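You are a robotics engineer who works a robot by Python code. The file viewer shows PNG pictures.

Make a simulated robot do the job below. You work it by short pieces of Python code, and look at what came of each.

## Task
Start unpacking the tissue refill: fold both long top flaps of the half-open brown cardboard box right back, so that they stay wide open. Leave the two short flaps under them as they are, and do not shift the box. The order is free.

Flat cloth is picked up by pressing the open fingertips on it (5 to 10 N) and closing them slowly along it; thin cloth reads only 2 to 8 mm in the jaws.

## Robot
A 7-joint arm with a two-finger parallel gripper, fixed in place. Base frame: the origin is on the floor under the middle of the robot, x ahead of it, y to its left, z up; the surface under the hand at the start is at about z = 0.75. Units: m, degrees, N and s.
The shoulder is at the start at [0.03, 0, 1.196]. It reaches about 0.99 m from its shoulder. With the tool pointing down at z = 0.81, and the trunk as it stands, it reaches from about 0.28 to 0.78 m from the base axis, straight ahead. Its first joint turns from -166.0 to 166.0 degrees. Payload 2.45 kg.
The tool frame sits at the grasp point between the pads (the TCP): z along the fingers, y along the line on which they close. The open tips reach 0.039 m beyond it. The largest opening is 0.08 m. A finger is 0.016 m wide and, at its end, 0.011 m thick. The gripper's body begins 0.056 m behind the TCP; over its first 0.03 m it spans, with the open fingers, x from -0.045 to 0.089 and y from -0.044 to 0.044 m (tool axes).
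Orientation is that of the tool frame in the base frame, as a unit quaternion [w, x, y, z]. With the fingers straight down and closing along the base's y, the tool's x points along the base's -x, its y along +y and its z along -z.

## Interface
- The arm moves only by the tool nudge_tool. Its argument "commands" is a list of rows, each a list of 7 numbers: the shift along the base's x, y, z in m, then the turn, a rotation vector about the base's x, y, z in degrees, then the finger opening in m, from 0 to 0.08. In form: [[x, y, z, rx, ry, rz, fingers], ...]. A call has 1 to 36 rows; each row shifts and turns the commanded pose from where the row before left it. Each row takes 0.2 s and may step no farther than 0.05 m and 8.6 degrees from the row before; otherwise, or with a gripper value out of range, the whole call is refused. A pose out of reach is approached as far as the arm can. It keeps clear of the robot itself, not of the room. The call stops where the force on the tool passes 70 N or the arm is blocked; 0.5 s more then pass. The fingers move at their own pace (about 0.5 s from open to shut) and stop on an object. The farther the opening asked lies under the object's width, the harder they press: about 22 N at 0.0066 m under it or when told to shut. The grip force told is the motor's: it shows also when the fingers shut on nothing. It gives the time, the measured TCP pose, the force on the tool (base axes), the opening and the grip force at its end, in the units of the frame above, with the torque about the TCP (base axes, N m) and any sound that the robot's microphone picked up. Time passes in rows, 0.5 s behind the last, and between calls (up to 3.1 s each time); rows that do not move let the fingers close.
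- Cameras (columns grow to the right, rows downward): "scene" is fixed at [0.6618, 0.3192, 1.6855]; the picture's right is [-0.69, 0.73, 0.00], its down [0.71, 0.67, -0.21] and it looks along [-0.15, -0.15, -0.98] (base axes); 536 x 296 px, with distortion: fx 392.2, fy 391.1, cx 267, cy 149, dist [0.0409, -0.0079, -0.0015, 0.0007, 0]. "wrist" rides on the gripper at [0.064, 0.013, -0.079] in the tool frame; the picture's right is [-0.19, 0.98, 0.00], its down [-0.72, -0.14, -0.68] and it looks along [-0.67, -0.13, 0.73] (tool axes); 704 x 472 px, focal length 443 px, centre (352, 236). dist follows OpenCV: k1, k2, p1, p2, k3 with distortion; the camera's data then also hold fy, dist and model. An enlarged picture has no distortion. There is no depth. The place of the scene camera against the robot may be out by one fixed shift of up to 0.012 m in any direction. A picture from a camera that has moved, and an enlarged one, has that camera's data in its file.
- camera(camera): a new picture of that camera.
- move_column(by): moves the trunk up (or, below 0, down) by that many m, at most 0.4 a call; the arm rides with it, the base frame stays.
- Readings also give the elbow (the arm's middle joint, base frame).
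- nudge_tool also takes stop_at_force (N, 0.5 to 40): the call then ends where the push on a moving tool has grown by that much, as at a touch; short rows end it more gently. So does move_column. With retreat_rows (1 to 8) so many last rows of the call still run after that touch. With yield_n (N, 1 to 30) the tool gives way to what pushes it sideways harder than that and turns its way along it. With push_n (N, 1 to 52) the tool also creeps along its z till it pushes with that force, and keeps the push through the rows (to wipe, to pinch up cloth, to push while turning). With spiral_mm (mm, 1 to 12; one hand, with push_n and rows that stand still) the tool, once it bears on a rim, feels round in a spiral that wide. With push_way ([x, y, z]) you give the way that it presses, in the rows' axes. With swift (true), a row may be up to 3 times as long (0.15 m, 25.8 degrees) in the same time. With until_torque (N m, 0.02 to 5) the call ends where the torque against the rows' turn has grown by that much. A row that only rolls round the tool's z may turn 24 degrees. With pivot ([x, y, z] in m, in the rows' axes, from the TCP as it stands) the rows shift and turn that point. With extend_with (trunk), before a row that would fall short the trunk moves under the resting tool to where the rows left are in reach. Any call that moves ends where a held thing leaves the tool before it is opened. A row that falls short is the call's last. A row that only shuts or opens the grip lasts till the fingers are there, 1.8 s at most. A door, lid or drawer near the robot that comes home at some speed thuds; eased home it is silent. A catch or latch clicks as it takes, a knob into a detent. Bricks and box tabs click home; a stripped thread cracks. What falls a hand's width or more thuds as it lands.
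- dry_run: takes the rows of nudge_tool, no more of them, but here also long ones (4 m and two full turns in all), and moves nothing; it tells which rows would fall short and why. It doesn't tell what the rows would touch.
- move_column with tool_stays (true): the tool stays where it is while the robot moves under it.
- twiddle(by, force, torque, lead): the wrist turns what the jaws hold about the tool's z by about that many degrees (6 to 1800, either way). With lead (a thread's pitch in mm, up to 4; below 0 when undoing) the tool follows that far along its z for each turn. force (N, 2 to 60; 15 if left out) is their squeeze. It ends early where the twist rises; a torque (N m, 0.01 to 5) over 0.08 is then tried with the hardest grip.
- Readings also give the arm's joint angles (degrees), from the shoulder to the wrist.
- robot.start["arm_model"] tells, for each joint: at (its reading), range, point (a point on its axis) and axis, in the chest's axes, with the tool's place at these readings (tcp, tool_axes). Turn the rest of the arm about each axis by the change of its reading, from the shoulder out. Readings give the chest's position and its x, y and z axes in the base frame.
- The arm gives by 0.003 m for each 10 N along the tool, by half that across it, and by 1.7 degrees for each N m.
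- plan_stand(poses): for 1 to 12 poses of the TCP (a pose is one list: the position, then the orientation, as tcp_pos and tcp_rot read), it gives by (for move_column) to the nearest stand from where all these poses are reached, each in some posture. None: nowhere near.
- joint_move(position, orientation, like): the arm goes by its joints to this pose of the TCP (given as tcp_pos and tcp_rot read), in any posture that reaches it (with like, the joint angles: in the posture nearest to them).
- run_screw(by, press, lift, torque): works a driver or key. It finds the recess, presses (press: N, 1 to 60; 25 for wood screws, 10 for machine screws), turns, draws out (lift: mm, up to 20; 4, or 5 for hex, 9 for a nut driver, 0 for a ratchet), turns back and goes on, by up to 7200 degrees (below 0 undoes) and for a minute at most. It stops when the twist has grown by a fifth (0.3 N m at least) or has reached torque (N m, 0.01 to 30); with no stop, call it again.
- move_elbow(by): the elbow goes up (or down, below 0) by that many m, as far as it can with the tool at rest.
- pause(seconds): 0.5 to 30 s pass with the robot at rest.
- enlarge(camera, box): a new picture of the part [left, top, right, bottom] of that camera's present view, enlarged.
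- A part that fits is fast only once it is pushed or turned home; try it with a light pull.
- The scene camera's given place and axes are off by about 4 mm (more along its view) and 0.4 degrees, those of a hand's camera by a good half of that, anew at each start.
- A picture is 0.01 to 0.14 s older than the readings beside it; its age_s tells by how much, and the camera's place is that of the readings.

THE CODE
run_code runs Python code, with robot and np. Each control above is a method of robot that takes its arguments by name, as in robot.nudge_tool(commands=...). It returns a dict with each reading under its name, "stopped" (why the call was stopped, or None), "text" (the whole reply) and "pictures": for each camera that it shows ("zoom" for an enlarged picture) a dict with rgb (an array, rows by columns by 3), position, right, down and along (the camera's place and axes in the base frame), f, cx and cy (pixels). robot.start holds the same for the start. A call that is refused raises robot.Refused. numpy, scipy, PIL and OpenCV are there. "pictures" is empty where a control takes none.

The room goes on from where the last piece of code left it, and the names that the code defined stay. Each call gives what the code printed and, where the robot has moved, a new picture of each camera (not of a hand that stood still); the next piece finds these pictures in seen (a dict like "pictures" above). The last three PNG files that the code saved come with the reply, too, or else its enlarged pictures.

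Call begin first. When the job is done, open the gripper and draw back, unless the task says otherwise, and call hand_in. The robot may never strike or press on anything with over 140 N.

Request:
begin()

```text
The code runs in /workdir/runs/start0.
t: 0.0
tcp_pos: [0.5004, 0.1645, 1.1058]
tcp_rot: [0.0, 0.0, 1.0, 0.0]
wrist_force: [0.8, 0.6, 0.0]
ft_torque: [0.02, -0.02, 0.03]
opening: 0.0798
gripper_force: 0.1
joint angles: [-26.7, 25.1, -9.1, 110.4, 5.4, 44.9, 14.6]
elbow: [0.2181, 0.0855, 1.5456]
trunk travel left (down, up): [-0.225, 0.315]
chest position: [-0.0002, -0.0004, 1.1956]
chest axes: [[1.0, 0.0, -0.0003], [0.0, 1.0, -0.0001], [0.0003, 0.0001, 1.0]]
at 0 s; pictures: scene, wrist
```

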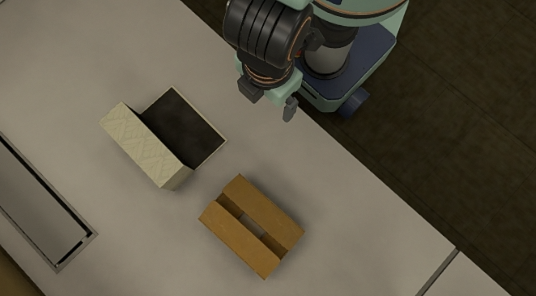

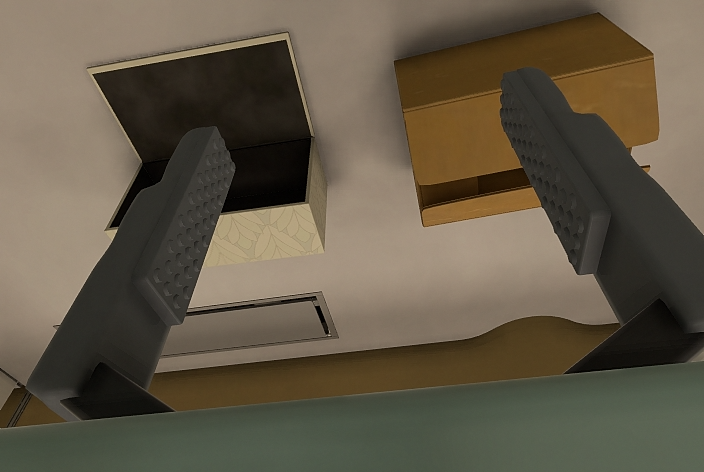

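```python
import numpy as np, json
for k,v in robot.start.items():
    if k!='pictures': print(k, v)
for k,p in robot.start['pictures'].items():
    print(k,{a:b for a,b in p.items() if a!='rgb'})
r=robot.enlarge(camera='scene',box=[180,155,330,295])
print({a:b for a,b in r['pictures']['zoom'].items() if a!='rgb'})
r2=robot.enlarge(camera='wrist',box=[370,0,704,250])
```

```text
stopped None
text t: 0.0
tcp_pos: [0.5004, 0.1645, 1.1058]
tcp_rot: [0.0, 0.0, 1.0, 0.0]
wrist_force: [0.8, 0.6, 0.0]
ft_torque: [0.02, -0.02, 0.03]
opening: 0.0798
gripper_force: 0.1
joint angles: [-26.7, 25.1, -9.1, 110.4, 5.4, 44.9, 14.6]
elbow: [0.2181, 0.0855, 1.5456]
trunk travel left (down, up): [-0.225, 0.315]
chest position: [-0.0002, -0.0004, 1.1956]
chest axes: [[1.0, 0.0, -0.0003], [0.0, 1.0, -0.0001], [0.0003, 0.0001, 1.0]]
t 0.0
tcp_pos [0.5004, 0.1645, 1.1058]
tcp_rot [0.0, 0.0, 1.0, 0.0]
wrist_force [0.8, 0.6, 0.0]
ft_torque [0.02, -0.02, 0.03]
opening 0.0798
gripper_force 0.1
joint angles [-26.7, 25.1, -9.1, 110.4, 5.4, 44.9, 14.6]
elbow [0.2181, 0.0855, 1.5456]
trunk travel left (down, up) [-0.225, 0.315]
chest position [-0.0002, -0.0004, 1.1956]
chest axes [[1.0, 0.0, -0.0003], [0.0, 1.0, -0.0001], [0.0003, 0.0001, 1.0]]
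arm_model {'at': [-26.71, 25.11, -9.09, 110.43, 5.44, 44.87, 14.61], 'range': [[-164.0, 164.0], [-84.0, 118.0], [-147.0, 147.0], [2.0, 147.0], [-164.0, 164.0], [-115.0, 115.0], [-172.0, 172.0]], 'point': [[0.0297, -0.0001, -0.1728], [0.0296, -0.0001, 0.0003], [0.0757, 0.0231, 0.1105], [0.2177, 0.0875, 0.3511], [0.3255, 0.1195, 0.294], [0.4994, 0.1648, 0.1136], [0.4994, 0.1648, 0.0436]], 'axis': [[0.0003, 0.0001, -1.0], [-0.4495, 0.8933, -0.0001], [0.3788, 0.1907, 0.9056], [-0.316, 0.9464, -0.0671], [0.683, 0.1778, -0.7085], [-0.2521, 0.9677, -0.0002], [0.0004, -0.0001, -1.0]], 'slides': [False, False, False, False, False, False, False], 'tcp': [0.4995, 0.1647, -0.0901], 'tool_axes': [[-1.0, 0.0001, -0.0004], [0.0001, 1.0, -0.0001], [0.0004, -0.0001, -1.0]]}
scene {'position': array([0.6618, 0.3192, 1.6855]), 'right': array([-0.6881,  0.7256,  0.    ]), 'down': array([ 0.7089,  0.6723, -0.2132]), 'along': array([-0.1547, -0.1467, -0.977 ]), 'f': 392.2, 'cx': 267.0, 'cy': 149.0, 'fy': 391.1, 'dist': array([ 0.0409, -0.0079, -0.0015,  0.0007,  0.    ]), 'model': 'radial', 'age_s': 0.048}
wrist {'position': array([0.4349, 0.1779, 1.1847]), 'right': array([1.930e-01, 9.812e-01, 5.000e-04]), 'down': array([ 0.7182, -0.1416,  0.6814]), 'along': array([ 0.6686, -0.1311, -0.7319]), 'f': 442.8, 'cx': 352.0, 'cy': 236.0, 'age_s': 0.025}
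{'position': array([0.6618, 0.3192, 1.6855]), 'right': array([-0.6881,  0.7256,  0.    ]), 'down': array([ 0.7089,  0.6723, -0.2132]), 'along': array([-0.1547, -0.1467, -0.977 ]), 'f': 823.3, 'cx': 293.0, 'cy': -12.8, 'age_s': 0.048}
at 0 s; pictures: 002_zoom.png, 003_zoom.png
```

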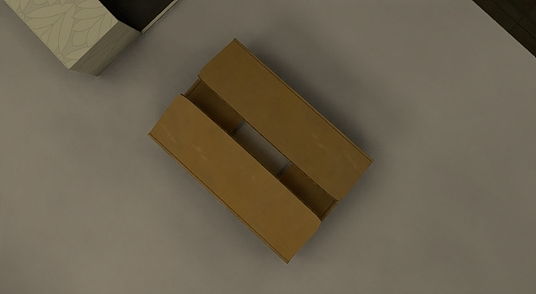

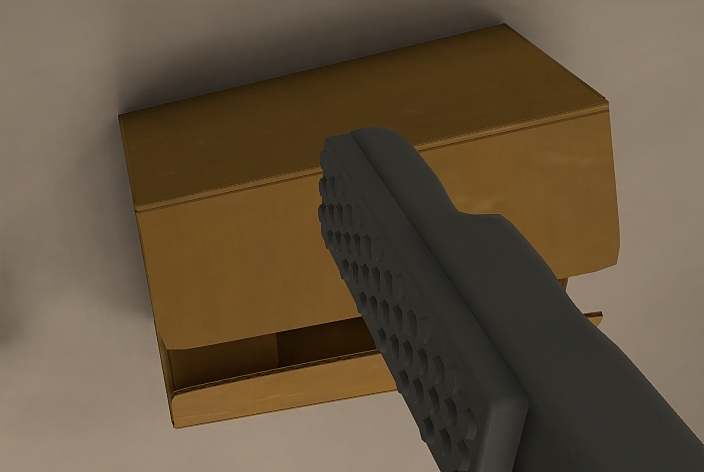

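```python
import cv2
from PIL import Image, ImageDraw
from scipy.spatial.transform import Rotation as Rot
def ray(p,u,v):
    if 'dist' in p and p.get('dist') is not None:
        K=np.array([[p['f'],0,p['cx']],[0,p.get('fy',p['f']),p['cy']],[0,0,1]])
        x,y=cv2.undistortPoints(np.array([[[u,v]]],float),K,np.array(p['dist']))[0,0]
    else:
        x=(u-p['cx'])/p['f']; y=(v-p['cy'])/p['f']
    d=np.array(p['along'])+x*np.array(p['right'])+y*np.array(p['down'])
    return np.array(p['position']),d/np.linalg.norm(d)
def proj(p,X):
    d=np.array(X)-np.array(p['position'])
    x=d@p['right']/(d@p['along']); y=d@p['down']/(d@p['along'])
    if 'dist' in p and p.get('dist') is not None:
        k1,k2,p1,p2,k3=p['dist']; r2=x*x+y*y
        s=1+k1*r2+k2*r2*r2+k3*r2**3
        x,y=x*s+2*p1*x*y+p2*(r2+2*x*x), y*s+p1*(r2+2*y*y)+2*p2*x*y
    return np.array([p['cx']+p['f']*x,p['cy']+p.get('fy',p['f'])*y])
def onz(p,u,v,z):
    o,d=ray(p,u,v); return o+d*(z-o[2])/d[2]
def tri(obs):
    A=np.zeros((3,3));b=np.zeros(3);rs=[]
    for p,u,v in obs:
        o,d=ray(p,u,v);M=np.eye(3)-np.outer(d,d);A+=M;b+=M@o;rs.append((o,M))
    X=np.linalg.solve(A,b)
    return X.round(4),[round(float(np.linalg.norm(M@(X-o))),4) for o,M in rs]
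zs=r['pictures']['zoom']; zw=r2['pictures']['zoom']
print('near hinge -y',tri([(zs,235,39),(zw,135,210)]))
print('near hinge +y',tri([(zs,373,161),(zw,609,101)]))
print('far hinge -y',tri([(zs,149,133),(zw,175,428)]))
print('far tip -y',tri([(zs,181,95),(zw,173,392)]))
print('near tip -y',tri([(zs,199,77),(zw,168,348)]))
print('near tip +y',tri([(zs,338,201),(zw,617,264)]))
print('far tip +y',tri([(zs,322,220),(zw,602,313)]))
print('bottom', onz(zw,119,115,0.75), onz(zw,504,24,0.75))
r3=robot.enlarge(camera='scene',box=[190,168,315,285])
```

```text
near hinge -y (array([0.6103, 0.1869, 0.8518]), [0.0015, 0.0015])
near hinge +y (array([0.6022, 0.3738, 0.8502]), [0.0012, 0.0012])
far hinge -y (array([0.7365, 0.1922, 0.8558]), [0.0006, 0.0006])
far tip -y (array([0.6874, 0.1925, 0.8845]), [0.0012, 0.0012])
near tip -y (array([0.6631, 0.1926, 0.8828]), [0.0012, 0.0012])
near tip +y (array([0.6546, 0.3725, 0.8866]), [0.0014, 0.0014])
far tip +y (array([0.6779, 0.3728, 0.8871]), [0.0007, 0.0007])
bottom [0.60983713 0.18585395 0.75      ] [0.60213486 0.37421766 0.75      ]
at 0 s; pictures: 004_zoom.png
```

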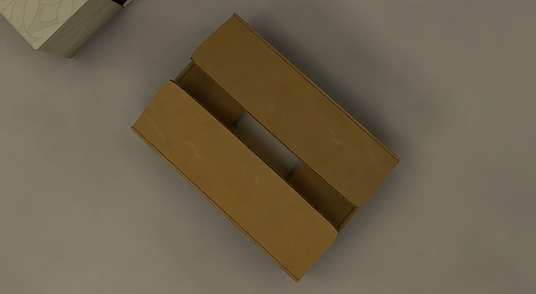

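```python
state={'last':robot.start}
def q2R(q): return Rot.from_quat([q[1],q[2],q[3],q[0]])
def R2q(R):
    x,y,z,w=R.as_quat(); return [float(w),float(x),float(y),float(z)]
R0=q2R([0,0,1,0])
def cur():
    s=state['last']; return np.array(s['tcp_pos'],float),q2R(s['tcp_rot'])
def rows_to(p0,Ra,p1,Rb,g,step=0.03,astep=6):
    dp=np.array(p1)-p0; rv=(Rb*Ra.inv()).as_rotvec(degrees=True)
    n=int(max(1,np.ceil(np.linalg.norm(dp)/step),np.ceil(np.linalg.norm(rv)/astep)))
    return [[*map(float,dp/n),*map(float,rv/n),float(g)] for _ in range(n)]
def show(s):
    print({k:s.get(k) for k in ['t','tcp_pos','tcp_rot','wrist_force','ft_torque','opening','stopped','joint angles']})
    extra=[l for l in s['text'].split('\n') if not any(l.startswith(k) for k in ['t:','tcp_','wrist_force','ft_torque','opening','gripper_force','joint angles','elbow','trunk travel','chest'])]
    if extra: print('  ',extra)
def go(p,R=None,g=None,step=0.03,astep=6,**kw):
    p0,Ra=cur()
    if R is None: R=Ra
    if g is None: g=state.get('g',0.08)
    state['g']=g
    rows=rows_to(p0,Ra,p,R,g,step,astep)
    for i in range(0,len(rows),36):
        s=robot.nudge_tool(commands=rows[i:i+36],**kw); state['last']=s
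        if s['stopped']: break
    show(s); return s
def ori(yaw=0,tilt=0,boxyaw=2.5):
    # yaw about the tool axis, tilt>0: fingers point away from the robot
    return Rot.from_euler('z',boxyaw,degrees=True)*Rot.from_euler('y',-tilt,degrees=True)*Rot.from_euler('z',yaw,degrees=True)*R0
for yaw in (0,90,-90):
    print(yaw,ori(yaw).as_matrix().round(2).T.tolist())
    for nm,p,t in [('gap',[0.67,0.283,0.91],0),('near',[0.57,0.28,0.84],0),('far0',[0.775,0.288,0.85],0),('far15',[0.775,0.288,0.85],15),('far30',[0.775,0.288,0.85],30),('gap-20',[0.68,0.283,0.91],-20)]:
        s=robot.plan_stand(poses=[p+R2q(ori(yaw,t))])
        print('  ',nm,s['text'][:200])
ss=robot.start['pictures']['scene']; sw=robot.start['pictures']['wrist']
print('cover', tri([(ss,227,141),(sw,289,33)]), tri([(ss,173,86),(sw,87,68)]), tri([(ss,161,189),(sw,324,252)]),tri([(ss,184,166),(sw,310,203)]))
```

```text
0 [[-1.0, -0.04, -0.0], [-0.04, 1.0, 0.0], [0.0, 0.0, -1.0]]
   gap by: 0.0
   near by: 0.0
   far0 by: None
   far15 by: None
   far30 by: -0.1
   gap-20 by: None
90 [[0.04, -1.0, -0.0], [-1.0, -0.04, 0.0], [0.0, 0.0, -1.0]]
   gap by: 0.0
   near by: 0.0
   far0 by: None
   far15 by: None
   far30 by: -0.1
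   gap-20 by: None
-90 [[-0.04, 1.0, 0.0], [1.0, 0.04, 0.0], [0.0, 0.0, -1.0]]
   gap by: 0.0
   near by: 0.0
   far0 by: None
   far15 by: None
   far30 by: -0.1
   gap-20 by: None
cover (array([0.5661, 0.0919, 0.745 ]), [0.0006, 0.0006]) (array([ 0.5575, -0.1062,  0.7557]), [0.0034, 0.0034]) (array([0.7471, 0.09  , 0.8603]), [0.0029, 0.0029]) (array([0.6798, 0.0917, 0.8631]), [0.0016, 0.0016])
at 0 s; pictures: scene, wrist
```

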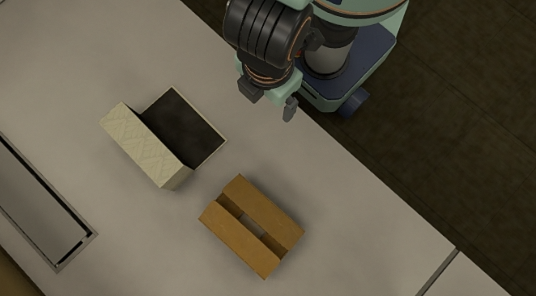

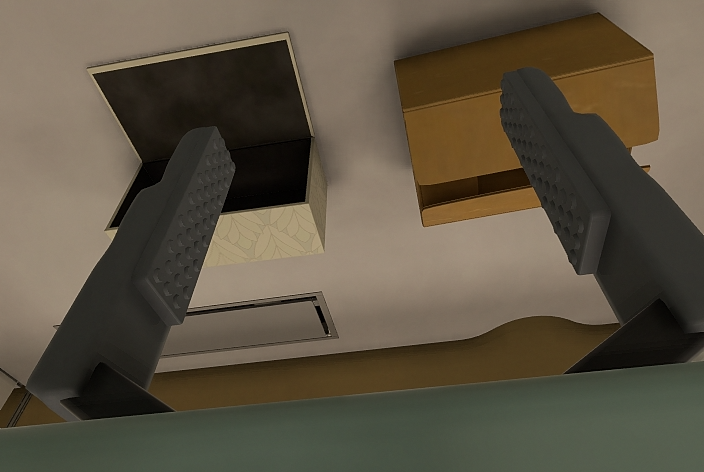

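```python
s=go([0.665,0.16,1.0],ori(90),0.08)
v1=s['pictures']['wrist']
```

```text
{'t': 3.9, 'tcp_pos': [0.6648, 0.1611, 1.0004], 'tcp_rot': [-0.001, 0.722, -0.692, -0.001], 'wrist_force': [0.5, -0.4, -1.0], 'ft_torque': [0.01, 0.01, 0.01], 'opening': 0.0798, 'stopped': None, 'joint angles': [-6.0, 52.6, 13.5, 78.5, -13.9, 50.5, -69.3]}
   ["joints allow a turn about the tool's z of: [280.0, -130.0]"]
Traceback (most recent call last):
  File "code4", line 3, in <module>
    v1=s['pictures']['wrist']
       ~~~~~~~~~~~~~^^^^^^^^^
KeyError: 'wrist'
at 4 s; pictures: scene, wrist
```

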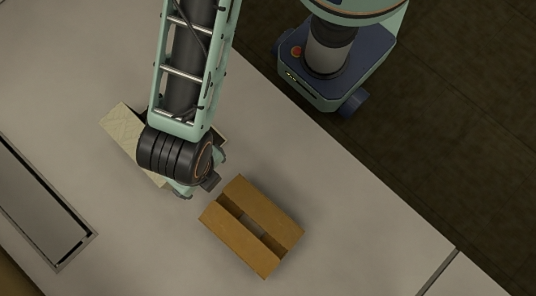

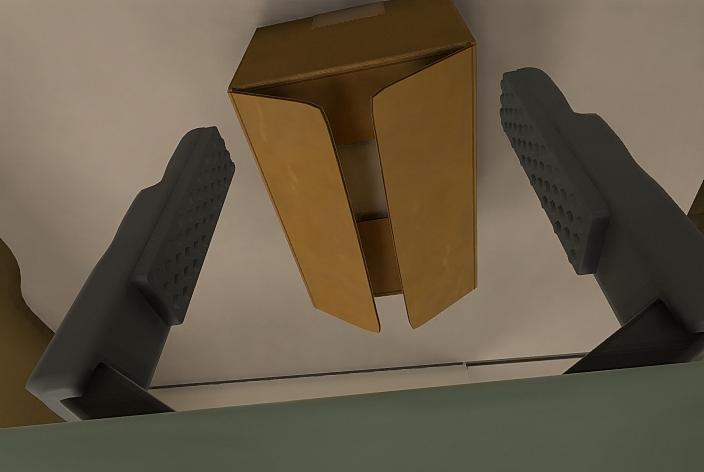

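```python
v1=seen['wrist']; 
z1=robot.enlarge(camera='wrist',box=[200,0,500,200])['pictures']['zoom']
z2=robot.enlarge(camera='wrist',box=[260,190,500,350])['pictures']['zoom']
```

```text
at 4 s; pictures: 026_zoom.png, 027_zoom.png
```

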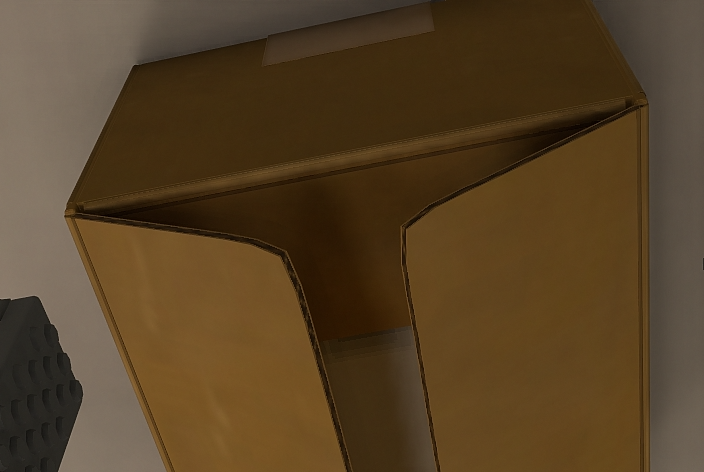

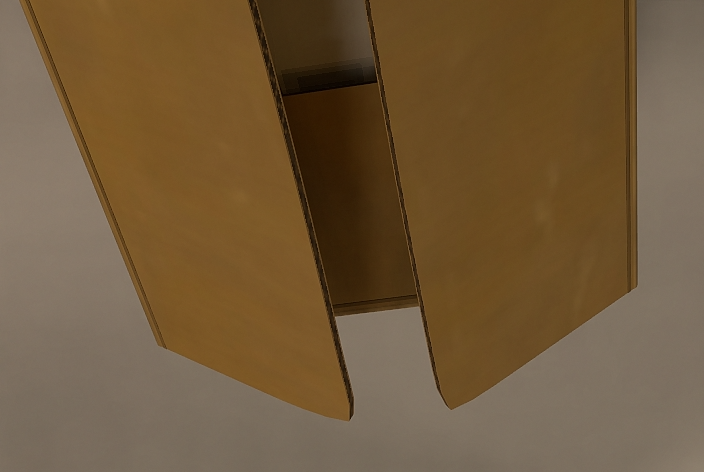

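```python
print('near hinge -y',tri([(z1,647,102),(zw,135,210)]))
print('near hinge +y',tri([(z2,637,288),(zw,609,101)]))
print('far hinge -y',tri([(z1,66,214),(zw,175,428)]))
print('far hinge +y',tri([(z2,158,346),(zs,288,263)]))
print('near tip -y',tri([(z1,403,227),(zw,190,349)]))
print('near tip +y',tri([(z2,452,408),(zw,618,264)]))
print('far tip +y',tri([(z2,349,420),(zw,602,316)]))
print('bottom',onz(z1,135,66,0.75))
s=go([0.60,0.28,1.0],ori(0),0.0)
```

```text
near hinge -y (array([0.6074, 0.184 , 0.8566]), [0.0016, 0.0016])
near hinge +y (array([0.5985, 0.3713, 0.855 ]), [0.0007, 0.0007])
far hinge -y (array([0.7365, 0.1903, 0.8543]), [0.0017, 0.0017])
far hinge +y (array([0.73  , 0.3782, 0.8529]), [0.0009, 0.0009])
near tip -y (array([0.6623, 0.1961, 0.8818]), [0.006, 0.006])
near tip +y (array([0.651 , 0.3714, 0.8884]), [0.0015, 0.0015])
far tip +y (array([0.6768, 0.3719, 0.8885]), [0.0011, 0.0011])
bottom [0.73653554 0.19023072 0.75      ]
{'t': 7.3, 'tcp_pos': [0.5989, 0.2787, 0.9992], 'tcp_rot': [-0.001, -0.021, 1.0, 0.001], 'wrist_force': [0.5, -0.3, 0.7], 'ft_torque': [0.0, -0.02, -0.04], 'opening': 0.0001, 'stopped': None, 'joint angles': [-30.9, 49.6, -7.5, 83.8, 7.9, 47.2, 18.2]}
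   ["joints allow a turn about the tool's z of: [180.0, -230.0]"]
at 7 s; pictures: scene, wrist
```

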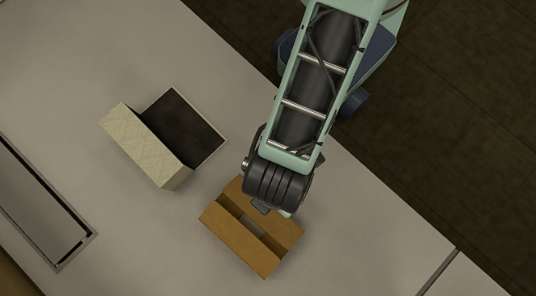

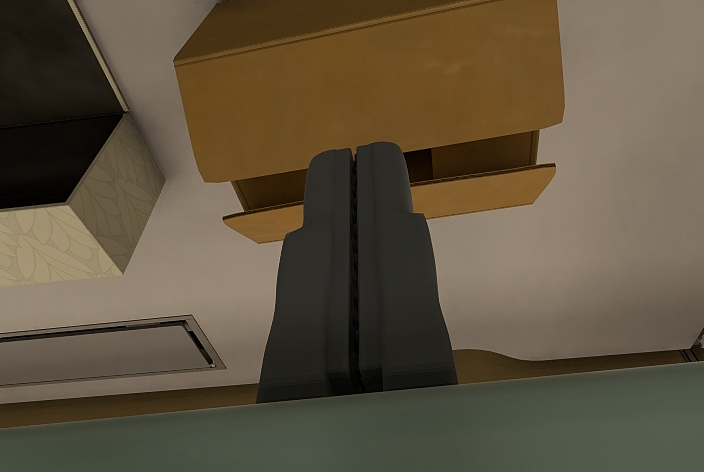

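```python
v2=seen['wrist']
print('near hinge -y',tri([(z1,647,102),(zw,135,210),(v2,174,63)]))
print('far hinge -y',tri([(z1,66,214),(zw,175,428),(v2,259,243)]))
print('far hinge +y',tri([(z2,158,346),(zs,288,263),(v2,533,204)]))
print('near tip -y',tri([(z1,403,227),(zw,168,348),(v2,204,182)]))
print('near tip +y',tri([(z2,452,408),(zw,618,264),(v2,563,123)]))
print('far tip +y',tri([(z2,349,420),(zw,602,316),(v2,556,165)]))
print('far tip -y',tri([(z1,286,252),(zw,173,392),(v2,223,217)]))
p,R=cur()
def toolpt(v): 
    p,R=cur(); return p+R.apply(v)
for zz in (0.03,0.035,0.039,0.045):
    print(zz,[proj(v2,toolpt([x,y,zz])).round(0).tolist() for x in (0.008,-0.008) for y in (-0.011,0.011)])
z3=robot.enlarge(camera='wrist',box=[230,110,480,280])['pictures']['zoom']
```

```text
near hinge -y (array([0.608 , 0.1848, 0.855 ]), [0.0023, 0.0012, 0.0012])
far hinge -y (array([0.7371, 0.1907, 0.8539]), [0.0021, 0.0014, 0.0008])
far hinge +y (array([0.7301, 0.3774, 0.854 ]), [0.0013, 0.0008, 0.0009])
near tip -y (array([0.6602, 0.1896, 0.8864]), [0.0017, 0.0017, 0.0005])
near tip +y (array([0.6513, 0.371 , 0.8889]), [0.0018, 0.0013, 0.0008])
far tip +y (array([0.6767, 0.3719, 0.8884]), [0.001, 0.0012, 0.0002])
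far tip -y (array([0.6844, 0.1907, 0.8873]), [0.0018, 0.001, 0.0008])
0.03 [[308.0, 121.0], [389.0, 106.0], [322.0, 169.0], [396.0, 157.0]]
0.035 [[310.0, 112.0], [388.0, 98.0], [323.0, 159.0], [395.0, 147.0]]
0.039 [[311.0, 105.0], [387.0, 91.0], [324.0, 152.0], [394.0, 140.0]]
0.045 [[312.0, 96.0], [386.0, 82.0], [325.0, 142.0], [393.0, 130.0]]
at 7 s; pictures: 030_zoom.png
```

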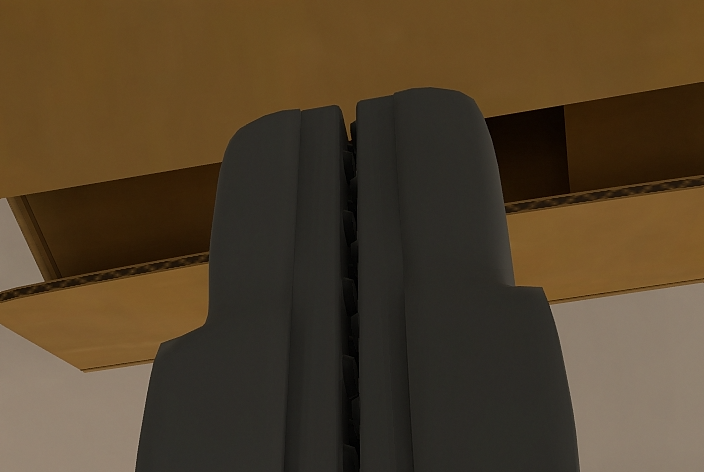

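```python
def totool(pic,pos,quat,u,v,axis,val):
    o,d=ray(pic,u,v); R=q2R(quat); o=R.inv().apply(o-np.array(pos)); d=R.inv().apply(d)
    return (o+d*(val-o[axis])/d[axis]).round(4)
P0,Q0=robot.start['tcp_pos'],robot.start['tcp_rot']
for nm,u,v,y in [('L tip near',217,127,-0.04),('L tip far',235,166,-0.04),('L padend near',172,325,-0.04),('L padend far',183,322,-0.04),('R tip near',503,75,0.04),('R tip far',501,118,0.04),('R padend',579,274,0.04),('R padend2',594,274,0.04)]:
    print(nm,totool(sw,P0,Q0,u,v,1,y), totool(sw,P0,Q0,u,v,0,0.008))
s=state['last']
for u,v in [(340,106),(358,100),(230,140),(480,105),(208,322),(515,286),(162,343),(545,288)]:
    print(u,v,totool(z3,s['tcp_pos'],s['tcp_rot'],u,v,0,0.008))
zz=robot.enlarge(camera='scene',box=[220,160,320,240])
```

```text
L tip near [ 0.007  -0.04    0.0426] [ 0.008  -0.0391  0.0406]
L tip far [-0.0076 -0.04    0.043 ] [ 0.008  -0.0286  0.0169]
L padend near [-0.0047 -0.04   -0.022 ] [ 0.008  -0.0303 -0.0323]
L padend far [-0.0081 -0.04   -0.0188] [ 0.008  -0.0283 -0.0319]
R tip near [0.0161 0.04   0.0233] [0.008  0.0444 0.0401]
R tip far [0.0046 0.04   0.0237] [0.008  0.0385 0.018 ]
R padend [ 0.0042  0.04   -0.0291] [ 0.008   0.0383 -0.0322]
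R padend2 [ 0.0089  0.04   -0.0333] [ 0.008   0.0404 -0.0326]
340 106 [0.008  0.0008 0.0124]
358 100 [0.008  0.0024 0.0129]
230 140 [ 0.008  -0.0088  0.01  ]
480 105 [0.008  0.0126 0.0089]
208 322 [ 0.008  -0.0088 -0.0135]
515 286 [ 0.008   0.0131 -0.0145]
162 343 [ 0.008 -0.012 -0.015]
545 288 [ 0.008   0.0151 -0.0151]
at 7 s; pictures: 031_zoom.png
```

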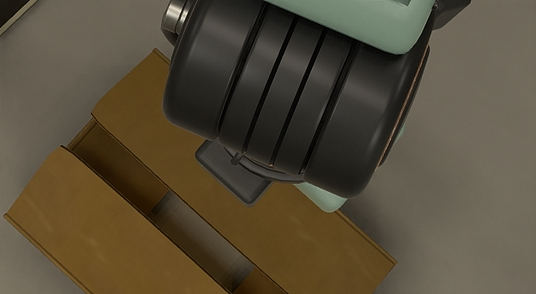

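```python
ims=[];fp={}
for g in (0.02,0.04,0.06,0.08):
    s=robot.nudge_tool(commands=[[0,0,0,0,0,0,g]]*3); state['last']=s; state['g']=g
    pic=robot.camera(camera='wrist')['pictures']['wrist']; fp[g]=(pic,s)
    print(g,s['opening'],s['tcp_pos'])
    ims.append(pic['rgb'])
im=np.vstack([np.hstack(ims[:2]),np.hstack(ims[2:])])
Image.fromarray(np.clip(im.astype(float)*1.5,0,255).astype(np.uint8)).save('fing.png')
```

```text
0.02 0.0201 [0.599, 0.2781, 0.9994]
0.04 0.0401 [0.5993, 0.2782, 0.9999]
0.06 0.0599 [0.5992, 0.2778, 0.9999]
0.08 0.0801 [0.6011, 0.2788, 1.0004]
at 12 s; pictures: scene, wrist, fing.png
```

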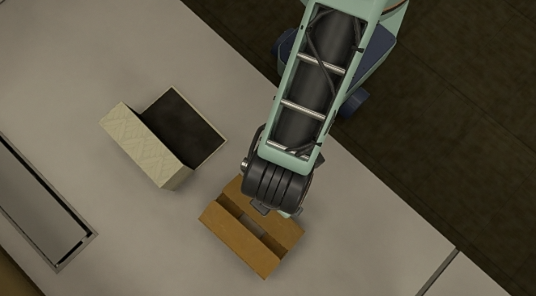

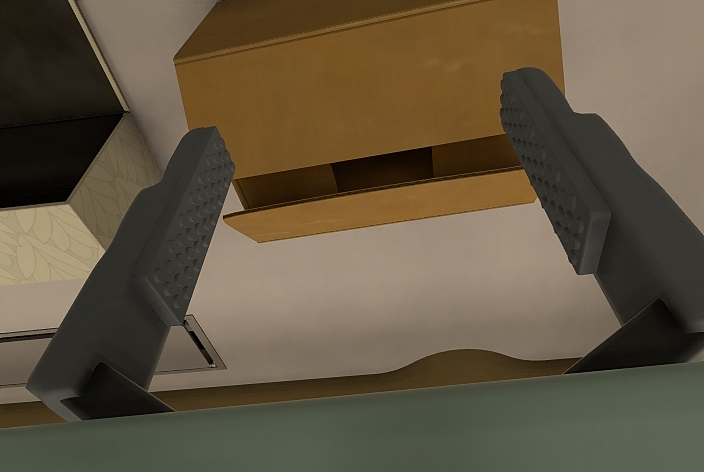

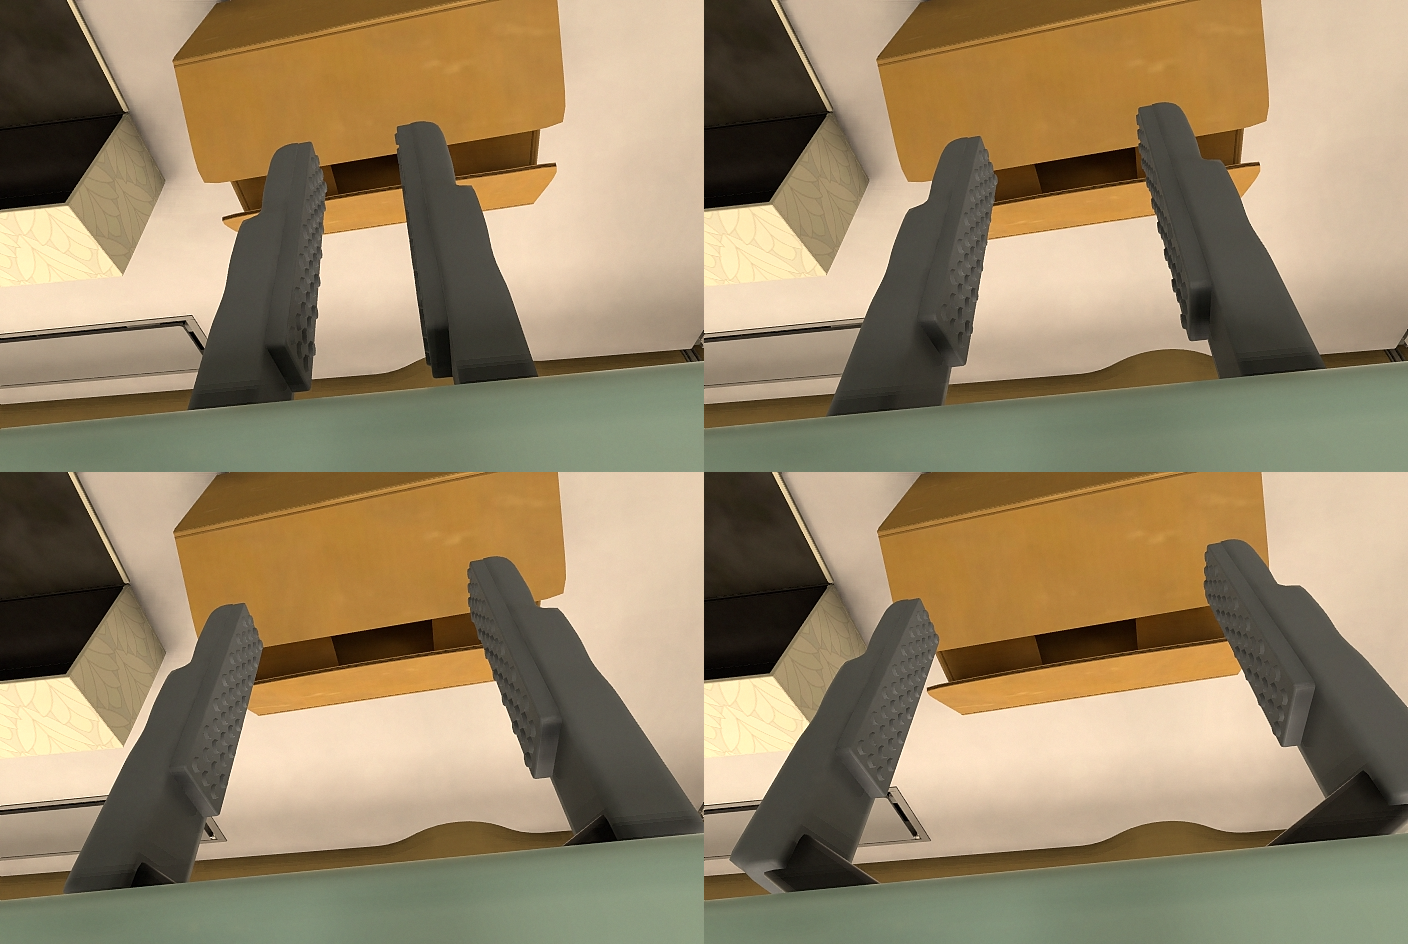

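```python
C=np.array([0.6688,0.281,0.0]); a=np.radians(2.5)
U=np.array([np.cos(a),np.sin(a),0]); V=np.array([-np.sin(a),np.cos(a),0]); Z=np.array([0,0,1.])
def B(u,v,z): return C+u*U+v*V+z*Z
def toB(X): d=np.array(X)-C; return np.array([d@U,d@V,d[2]]).round(4)
def edge_vz(obs):
    A=[];b=[]
    for p,u,v in obs:
        o,d=ray(p,u,v); o=toB(o); d=np.array([d@V,d[2]]); n=np.array([-d[1],d[0]])/np.linalg.norm(d)
        A.append(n); b.append(n@o[1:])
    return np.linalg.lstsq(np.array(A),np.array(b),rcond=None)[0].round(4)
v3=fp[0.08][0]
print('short -y edge',edge_vz([(v3,334,180),(z1,368,335)]))
print('short +y edge',edge_vz([(v3,432,163),(z2,330,90)]))
def tipz(g): return 0.0125+ (0.039-0.0125)*g/0.08
def tcp_for(tip,R,g): return np.array(tip)-R.apply([0,0,tipz(g)])
s=go(tcp_for(B(0,0,0.90),ori(0),0.08),ori(0),0.08,step=0.015)
```

```text
short -y edge [-0.0338  0.8249]
short +y edge [0.0343 0.8251]
{'t': 14.0, 'tcp_pos': [0.6695, 0.2803, 0.9379], 'tcp_rot': [-0.001, -0.022, 1.0, 0.0], 'wrist_force': [1.2, -0.9, -0.1], 'ft_torque': [0.01, 0.02, 0.02], 'opening': 0.0801, 'stopped': None, 'joint angles': [-27.2, 63.5, -6.8, 65.0, 7.9, 52.1, 16.6]}
   ["joints allow a turn about the tool's z of: [180.0, -220.0]"]
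at 14 s; pictures: scene, wrist
```

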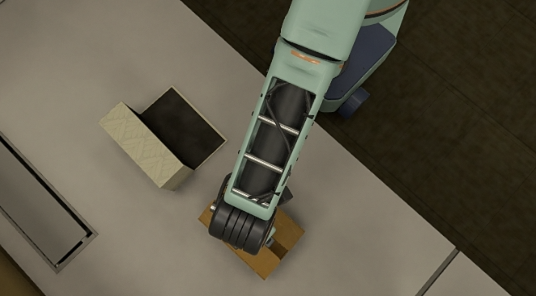

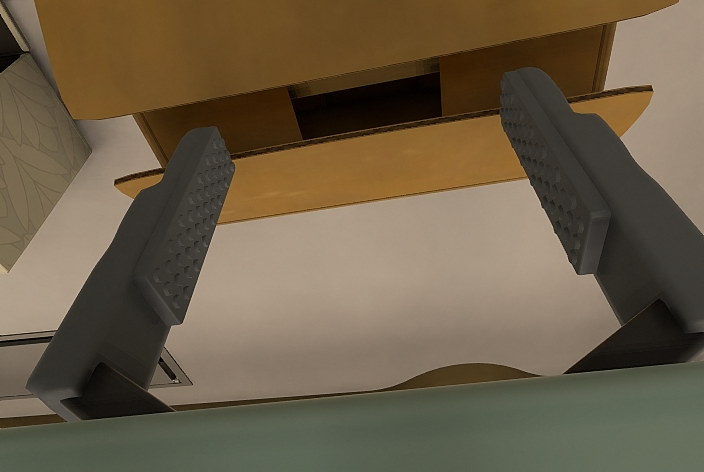

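```python
v4=seen['wrist']
z4=robot.enlarge(camera='wrist',box=[250,50,460,190])['pictures']['zoom']
def edge_uz(obs):
    A=[];b=[]
    for p,u,v in obs:
        o,d=ray(p,u,v); o=toB(o)[[0,2]]; d=np.array([d@U,d[2]]); n=np.array([-d[1],d[0]])/np.linalg.norm(d)
        A.append(n); b.append(n@o)
    return np.linalg.lstsq(np.array(A),np.array(b),rcond=None)[0].round(4)
HZ=0.854; HU=0.0635; L=0.0613
def overlay(p,lines,name,gain=1.4):
    im=Image.fromarray(np.clip(p['rgb'].astype(float)*gain,0,255).astype(np.uint8)); d=ImageDraw.Draw(im)
    for (A_,B_,c) in lines:
        pts=[A_+(B_-A_)*t for t in np.linspace(0,1,41)]
        for X in pts:
            if (X-p['position'])@p['along']>0.01:
                x,y=proj(p,X); d.ellipse([x-1,y-1,x+1,y+1],fill=c)
    im.save(name)
def el(u,z,c): return (B(u,-0.093,z),B(u,0.093,z),c)
ls=[el(-0.0128,0.888,'red'),el(0.012,0.888,'cyan'),el(0.065,HZ,'blue'),el(-0.065,HZ,'blue')]
overlay(v4,ls,'a.png'); overlay(v1,ls,'b.png'); overlay(z4,ls,'c.png')
s=robot.pause(seconds=2); show(s); state['last']=s
```

```text
{'t': 16.0, 'tcp_pos': [0.6695, 0.2804, 0.9377], 'tcp_rot': [-0.003, -0.025, 1.0, 0.0], 'wrist_force': [0.5, 0.1, -0.4], 'ft_torque': [0.03, 0.0, -0.01], 'opening': 0.0801, 'stopped': None, 'joint angles': [-27.2, 63.5, -6.8, 65.0, 7.9, 52.2, 16.5]}
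   ['mean force: [-0.1, -0.01, -0.04]']
at 16 s; pictures: scene, wrist, a.png, b.png, c.png
```

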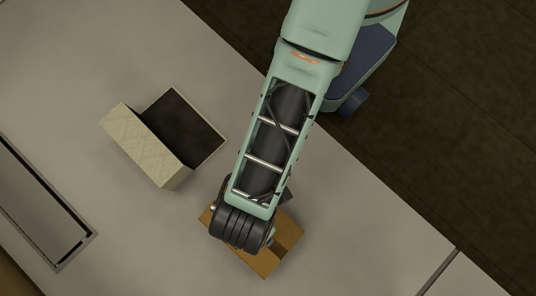

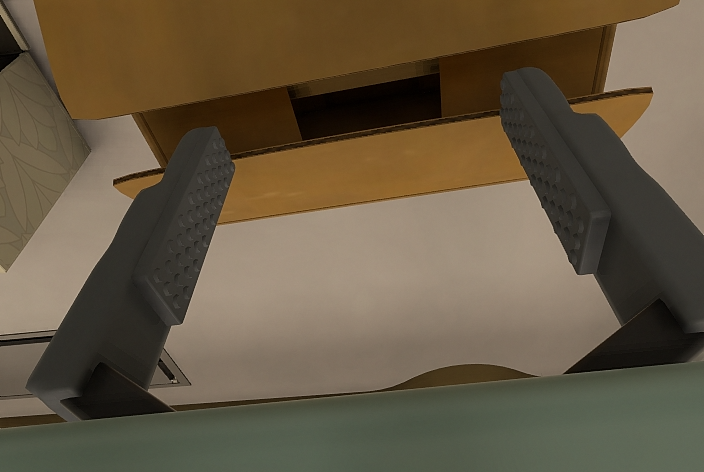

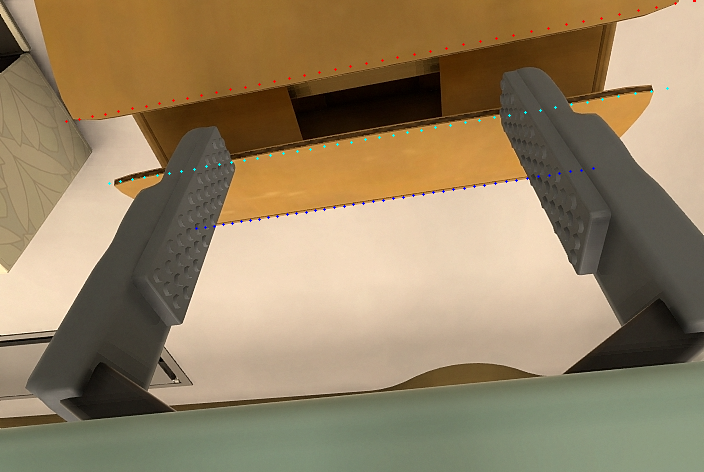

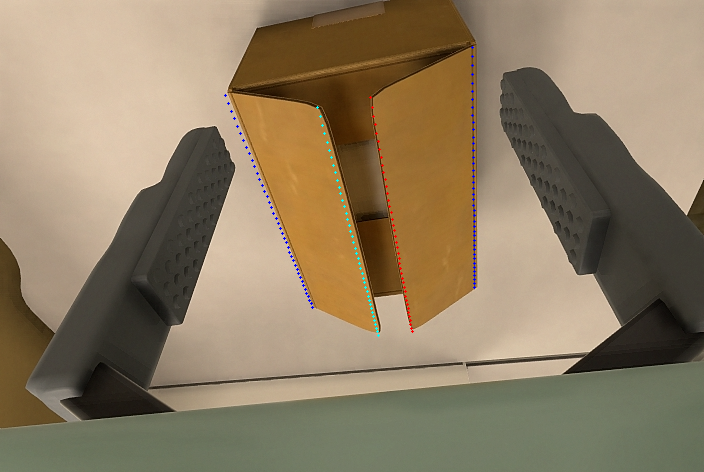

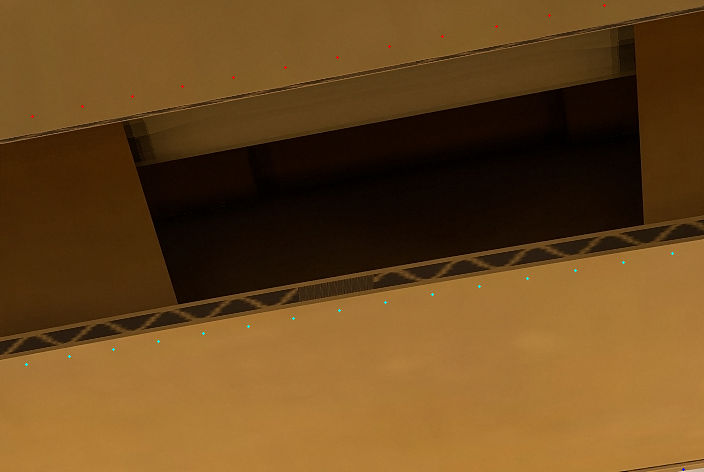

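```python
def mf(t=1.5):
    s=robot.pause(seconds=t); state['last']=s
    p,R=cur(); tip=toB(p+R.apply([0,0,tipz(s['opening'])]))
    print('tip(u,v,z)',tip,[l for l in s['text'].split('\n') if 'mean' in l or 'sound' in l]); return s
s=go(tcp_for(B(-0.001,0,0.895),ori(0),0.08),ori(0),0.08,step=0.004)
mf(1)
s=go(tcp_for(B(-0.001,0,0.878),ori(0),0.08),ori(0),0.08,step=0.003,stop_at_force=3)
mf()
```

```text
{'t': 16.8, 'tcp_pos': [0.6674, 0.281, 0.934], 'tcp_rot': [0.003, -0.021, 1.0, 0.0], 'wrist_force': [-0.2, 0.4, -0.2], 'ft_torque': [0.01, -0.01, 0.01], 'opening': 0.0801, 'stopped': None, 'joint angles': [-27.6, 63.2, -7.1, 66.2, 7.9, 50.7, 17.1]}
   ["joints allow a turn about the tool's z of: [180.0, -220.0]"]
tip(u,v,z) [-9.000e-04 -2.000e-04  8.949e-01] ['mean force: [-0.19, -0.12, -0.07]']
{'t': 20.0, 'tcp_pos': [0.6677, 0.2804, 0.9179], 'tcp_rot': [0.0, -0.02, 1.0, -0.004], 'wrist_force': [-0.2, 0.0, -0.1], 'ft_torque': [0.0, -0.04, -0.01], 'opening': 0.0801, 'stopped': None, 'joint angles': [-27.5, 65.2, -7.0, 65.0, 7.8, 50.3, 17.2]}
   ["joints allow a turn about the tool's z of: [180.0, -220.0]"]
tip(u,v,z) [-0.0015 -0.0013  0.8794] ['mean force: [0.18, 0.35, -0.05]']
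at 22 s; pictures: scene, wrist
```

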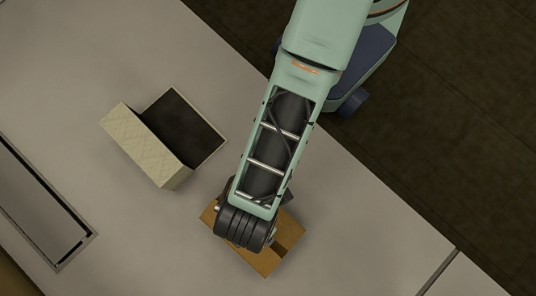

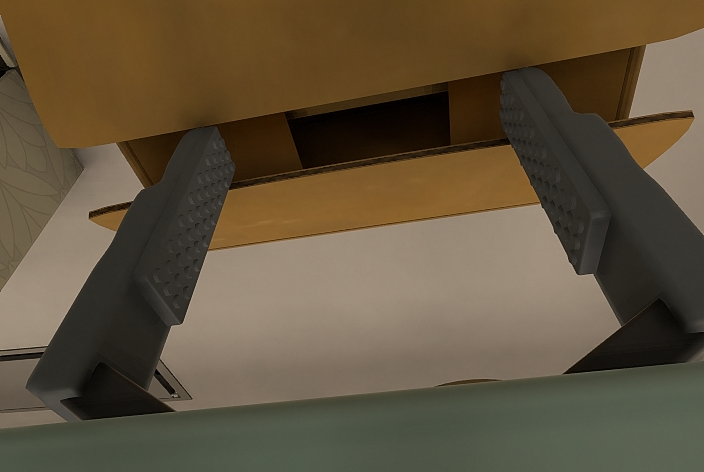

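```python
overlay(seen['wrist'],ls,'a.png')
s=go(tcp_for(B(-0.0008,0,0.867),ori(0),0.08),ori(0),0.08,step=0.003,stop_at_force=3)
mf()
overlay(robot.camera(camera='wrist')['pictures']['wrist'],ls,'b.png')
```

```text
{'t': 22.8, 'tcp_pos': [0.6682, 0.2808, 0.9148], 'tcp_rot': [0.002, -0.021, 1.0, -0.002], 'wrist_force': [-0.8, 0.6, 0.9], 'ft_torque': [0.02, 0.01, 0.01], 'opening': 0.0798, 'stopped': "stopped in row 4: the force on the tool changed by as much as was asked; the commanded pose now lies on the row's line, as far along as the tool got", 'joint angles': [-27.5, 65.4, -6.9, 65.0, 7.9, 50.0, 17.2]}
   ["joints allow a turn about the tool's z of: [180.0, -220.0]", "stopped in row 4: the force on the tool changed by as much as was asked; the commanded pose now lies on the row's line, as far along as the tool got"]
tip(u,v,z) [-1.100e-03  1.000e-04  8.759e-01] ['mean force: [0.05, -0.13, 0.27]']
at 24 s; pictures: scene, wrist, a.png, b.png
```

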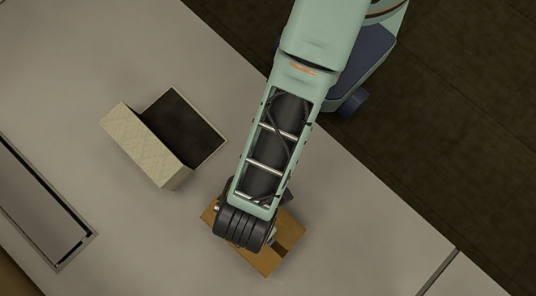

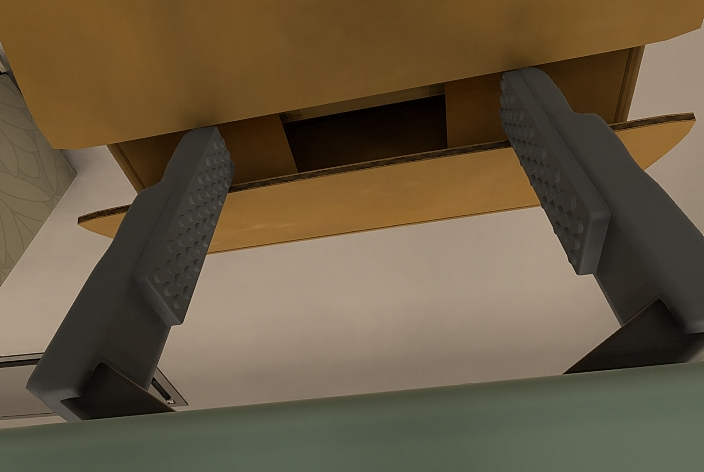

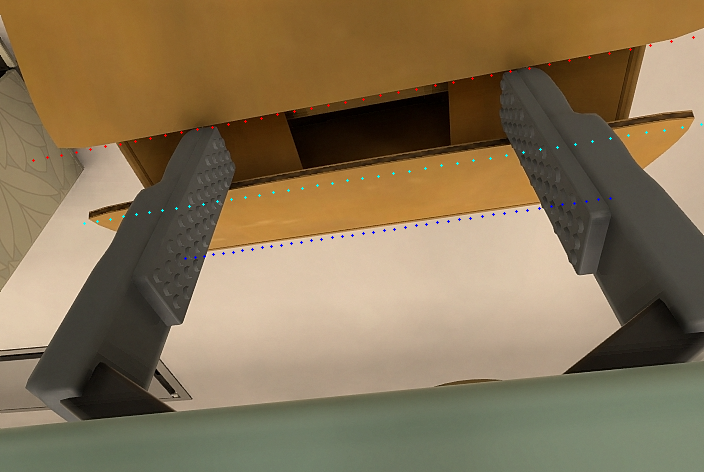

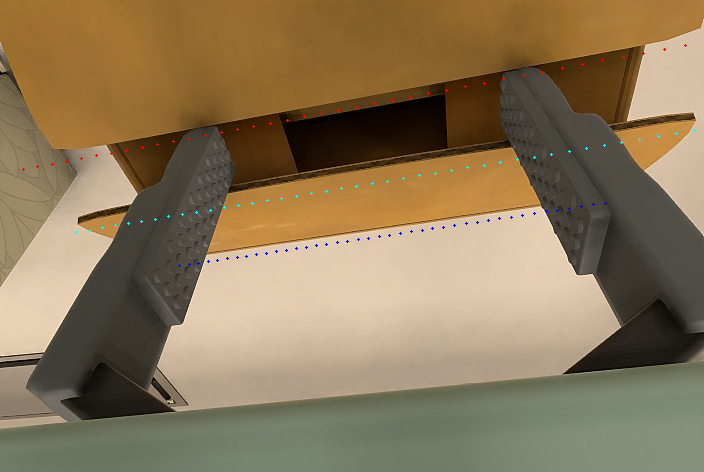

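```python
s=go(tcp_for(B(-0.001,0,0.90),ori(0),0.08),ori(0),0.08,step=0.004)
mf(1)
v5=robot.camera(camera='wrist')['pictures']['wrist']
overlay(v5,ls,'a.png')
s=go([0.665,0.16,1.0],ori(0),0.08) if False else None
s=go(cur()[0]+[0,0,0.06],ori(0),0.08)
s=go([0.665,0.16,1.0],ori(90),0.08)
v6=robot.camera(camera='wrist')['pictures']['wrist']
overlay(v6,ls,'b.png')
zs2=robot.enlarge(camera='scene',box=[190,168,315,285])['pictures']['zoom']
zs1=r3['pictures']['zoom']
Image.fromarray(np.vstack([zs1['rgb'],zs2['rgb']])).save('c.png')
```

```text
{'t': 26.2, 'tcp_pos': [0.6669, 0.2807, 0.938], 'tcp_rot': [0.001, -0.02, 1.0, -0.002], 'wrist_force': [0.5, 0.0, 0.6], 'ft_torque': [0.0, -0.01, 0.01], 'opening': 0.0801, 'stopped': None, 'joint angles': [-27.6, 63.0, -7.0, 66.0, 7.6, 51.4, 17.3]}
   ["joints allow a turn about the tool's z of: [180.0, -220.0]"]
tip(u,v,z) [-1.500e-03  3.000e-04  8.993e-01] ['mean force: [-0.01, 0.06, 0.09]']
{'t': 28.4, 'tcp_pos': [0.6656, 0.2814, 0.9997], 'tcp_rot': [0.0, -0.026, 1.0, 0.003], 'wrist_force': [-0.4, 0.1, 0.7], 'ft_torque': [0.01, 0.01, -0.01], 'opening': 0.0801, 'stopped': None, 'joint angles': [-27.4, 57.5, -6.8, 67.1, 7.4, 55.5, 16.8]}
   ["joints allow a turn about the tool's z of: [180.0, -220.0]"]
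{'t': 31.8, 'tcp_pos': [0.6668, 0.1591, 0.9999], 'tcp_rot': [-0.002, 0.721, -0.693, -0.002], 'wrist_force': [-0.3, 0.6, -0.4], 'ft_torque': [-0.01, 0.03, 0.0], 'opening': 0.0801, 'stopped': None, 'joint angles': [-5.6, 52.8, 14.0, 78.0, -14.2, 50.8, -69.1]}
   ["joints allow a turn about the tool's z of: [280.0, -130.0]"]
at 32 s; pictures: scene, wrist, a.png, b.png, c.png
```

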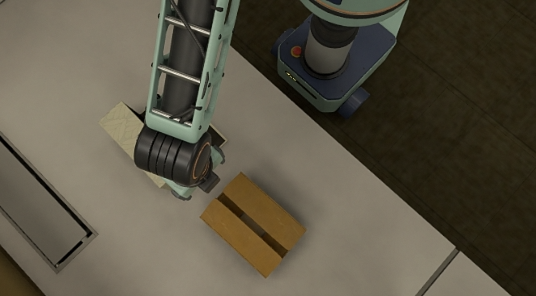

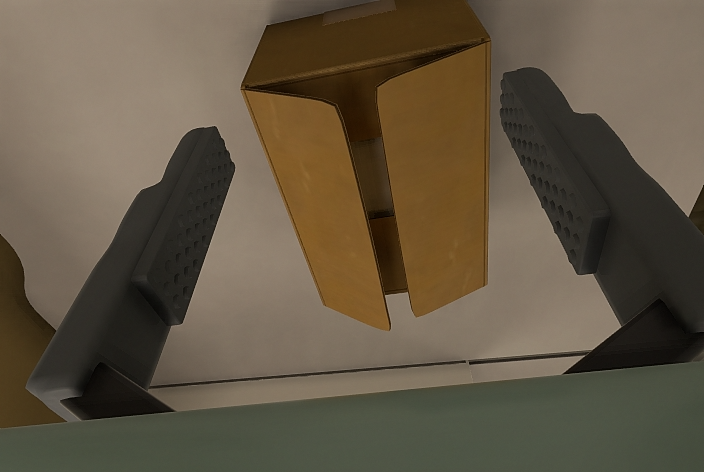

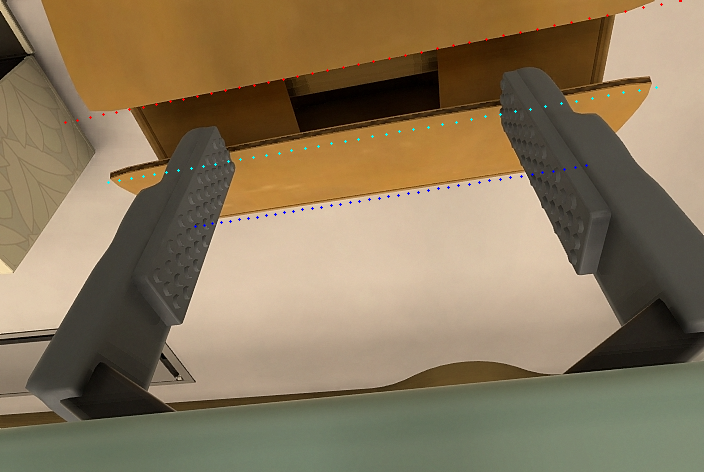

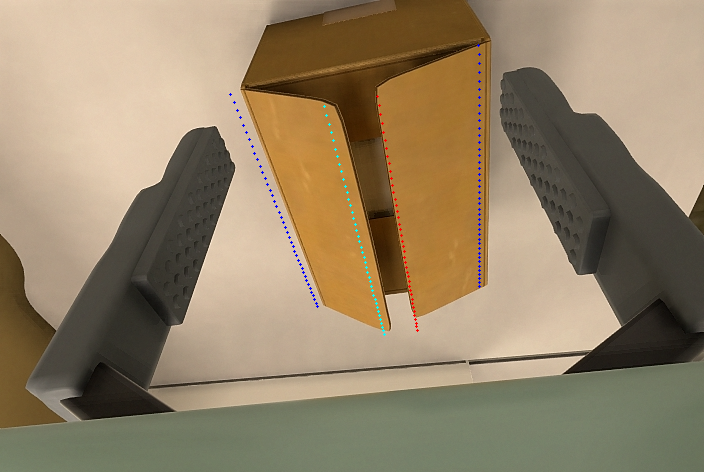

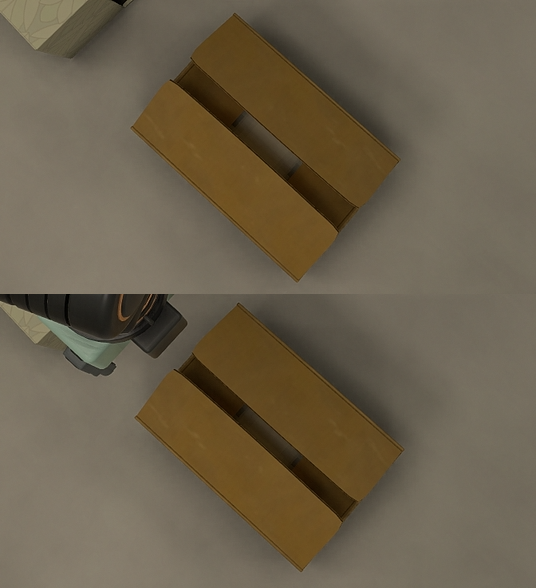

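```python
C0=C.copy(); C=C0-0.005*U
z6=robot.enlarge(camera='wrist',box=[290,60,470,180])['pictures']['zoom']
def tcp_for2(tip,R,g,ty=0): return np.array(tip)-R.apply([0,ty,tipz(g)])
s=go(tcp_for2(B(0.001,0,0.96),ori(90),0.08,-0.0455),ori(90),0.08)
s=go(tcp_for2(B(0.001,0,0.897),ori(90),0.08,-0.0455),ori(90),0.08,step=0.01)
mf(1)
v7=robot.camera(camera='wrist')['pictures']['wrist']
z7=robot.enlarge(camera='wrist',box=[100,60,340,260])['pictures']['zoom']
```

```text
{'t': 33.3, 'tcp_pos': [0.6189, 0.2786, 1.0015], 'tcp_rot': [0.0, 0.723, -0.691, 0.003], 'wrist_force': [0.6, -0.8, 0.1], 'ft_torque': [0.0, 0.02, -0.01], 'opening': 0.0801, 'stopped': None, 'joint angles': [-17.1, 52.1, 13.7, 79.4, -14.5, 50.1, -57.5]}
   ["joints allow a turn about the tool's z of: [270.0, -140.0]"]
{'t': 35.2, 'tcp_pos': [0.6191, 0.2782, 0.9347], 'tcp_rot': [0.001, 0.722, -0.692, -0.002], 'wrist_force': [-0.5, -0.3, -0.4], 'ft_torque': [0.02, 0.01, 0.0], 'opening': 0.0801, 'stopped': None, 'joint angles': [-17.3, 58.3, 13.0, 78.5, -15.4, 45.0, -57.3]}
   ["joints allow a turn about the tool's z of: [270.0, -140.0]"]
tip(u,v,z) [-4.500e-02 -7.000e-04  8.956e-01] ['mean force: [0.05, 0.42, -0.13]']
at 36 s; pictures: scene, wrist, 063_zoom.png, 068_zoom.png
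```

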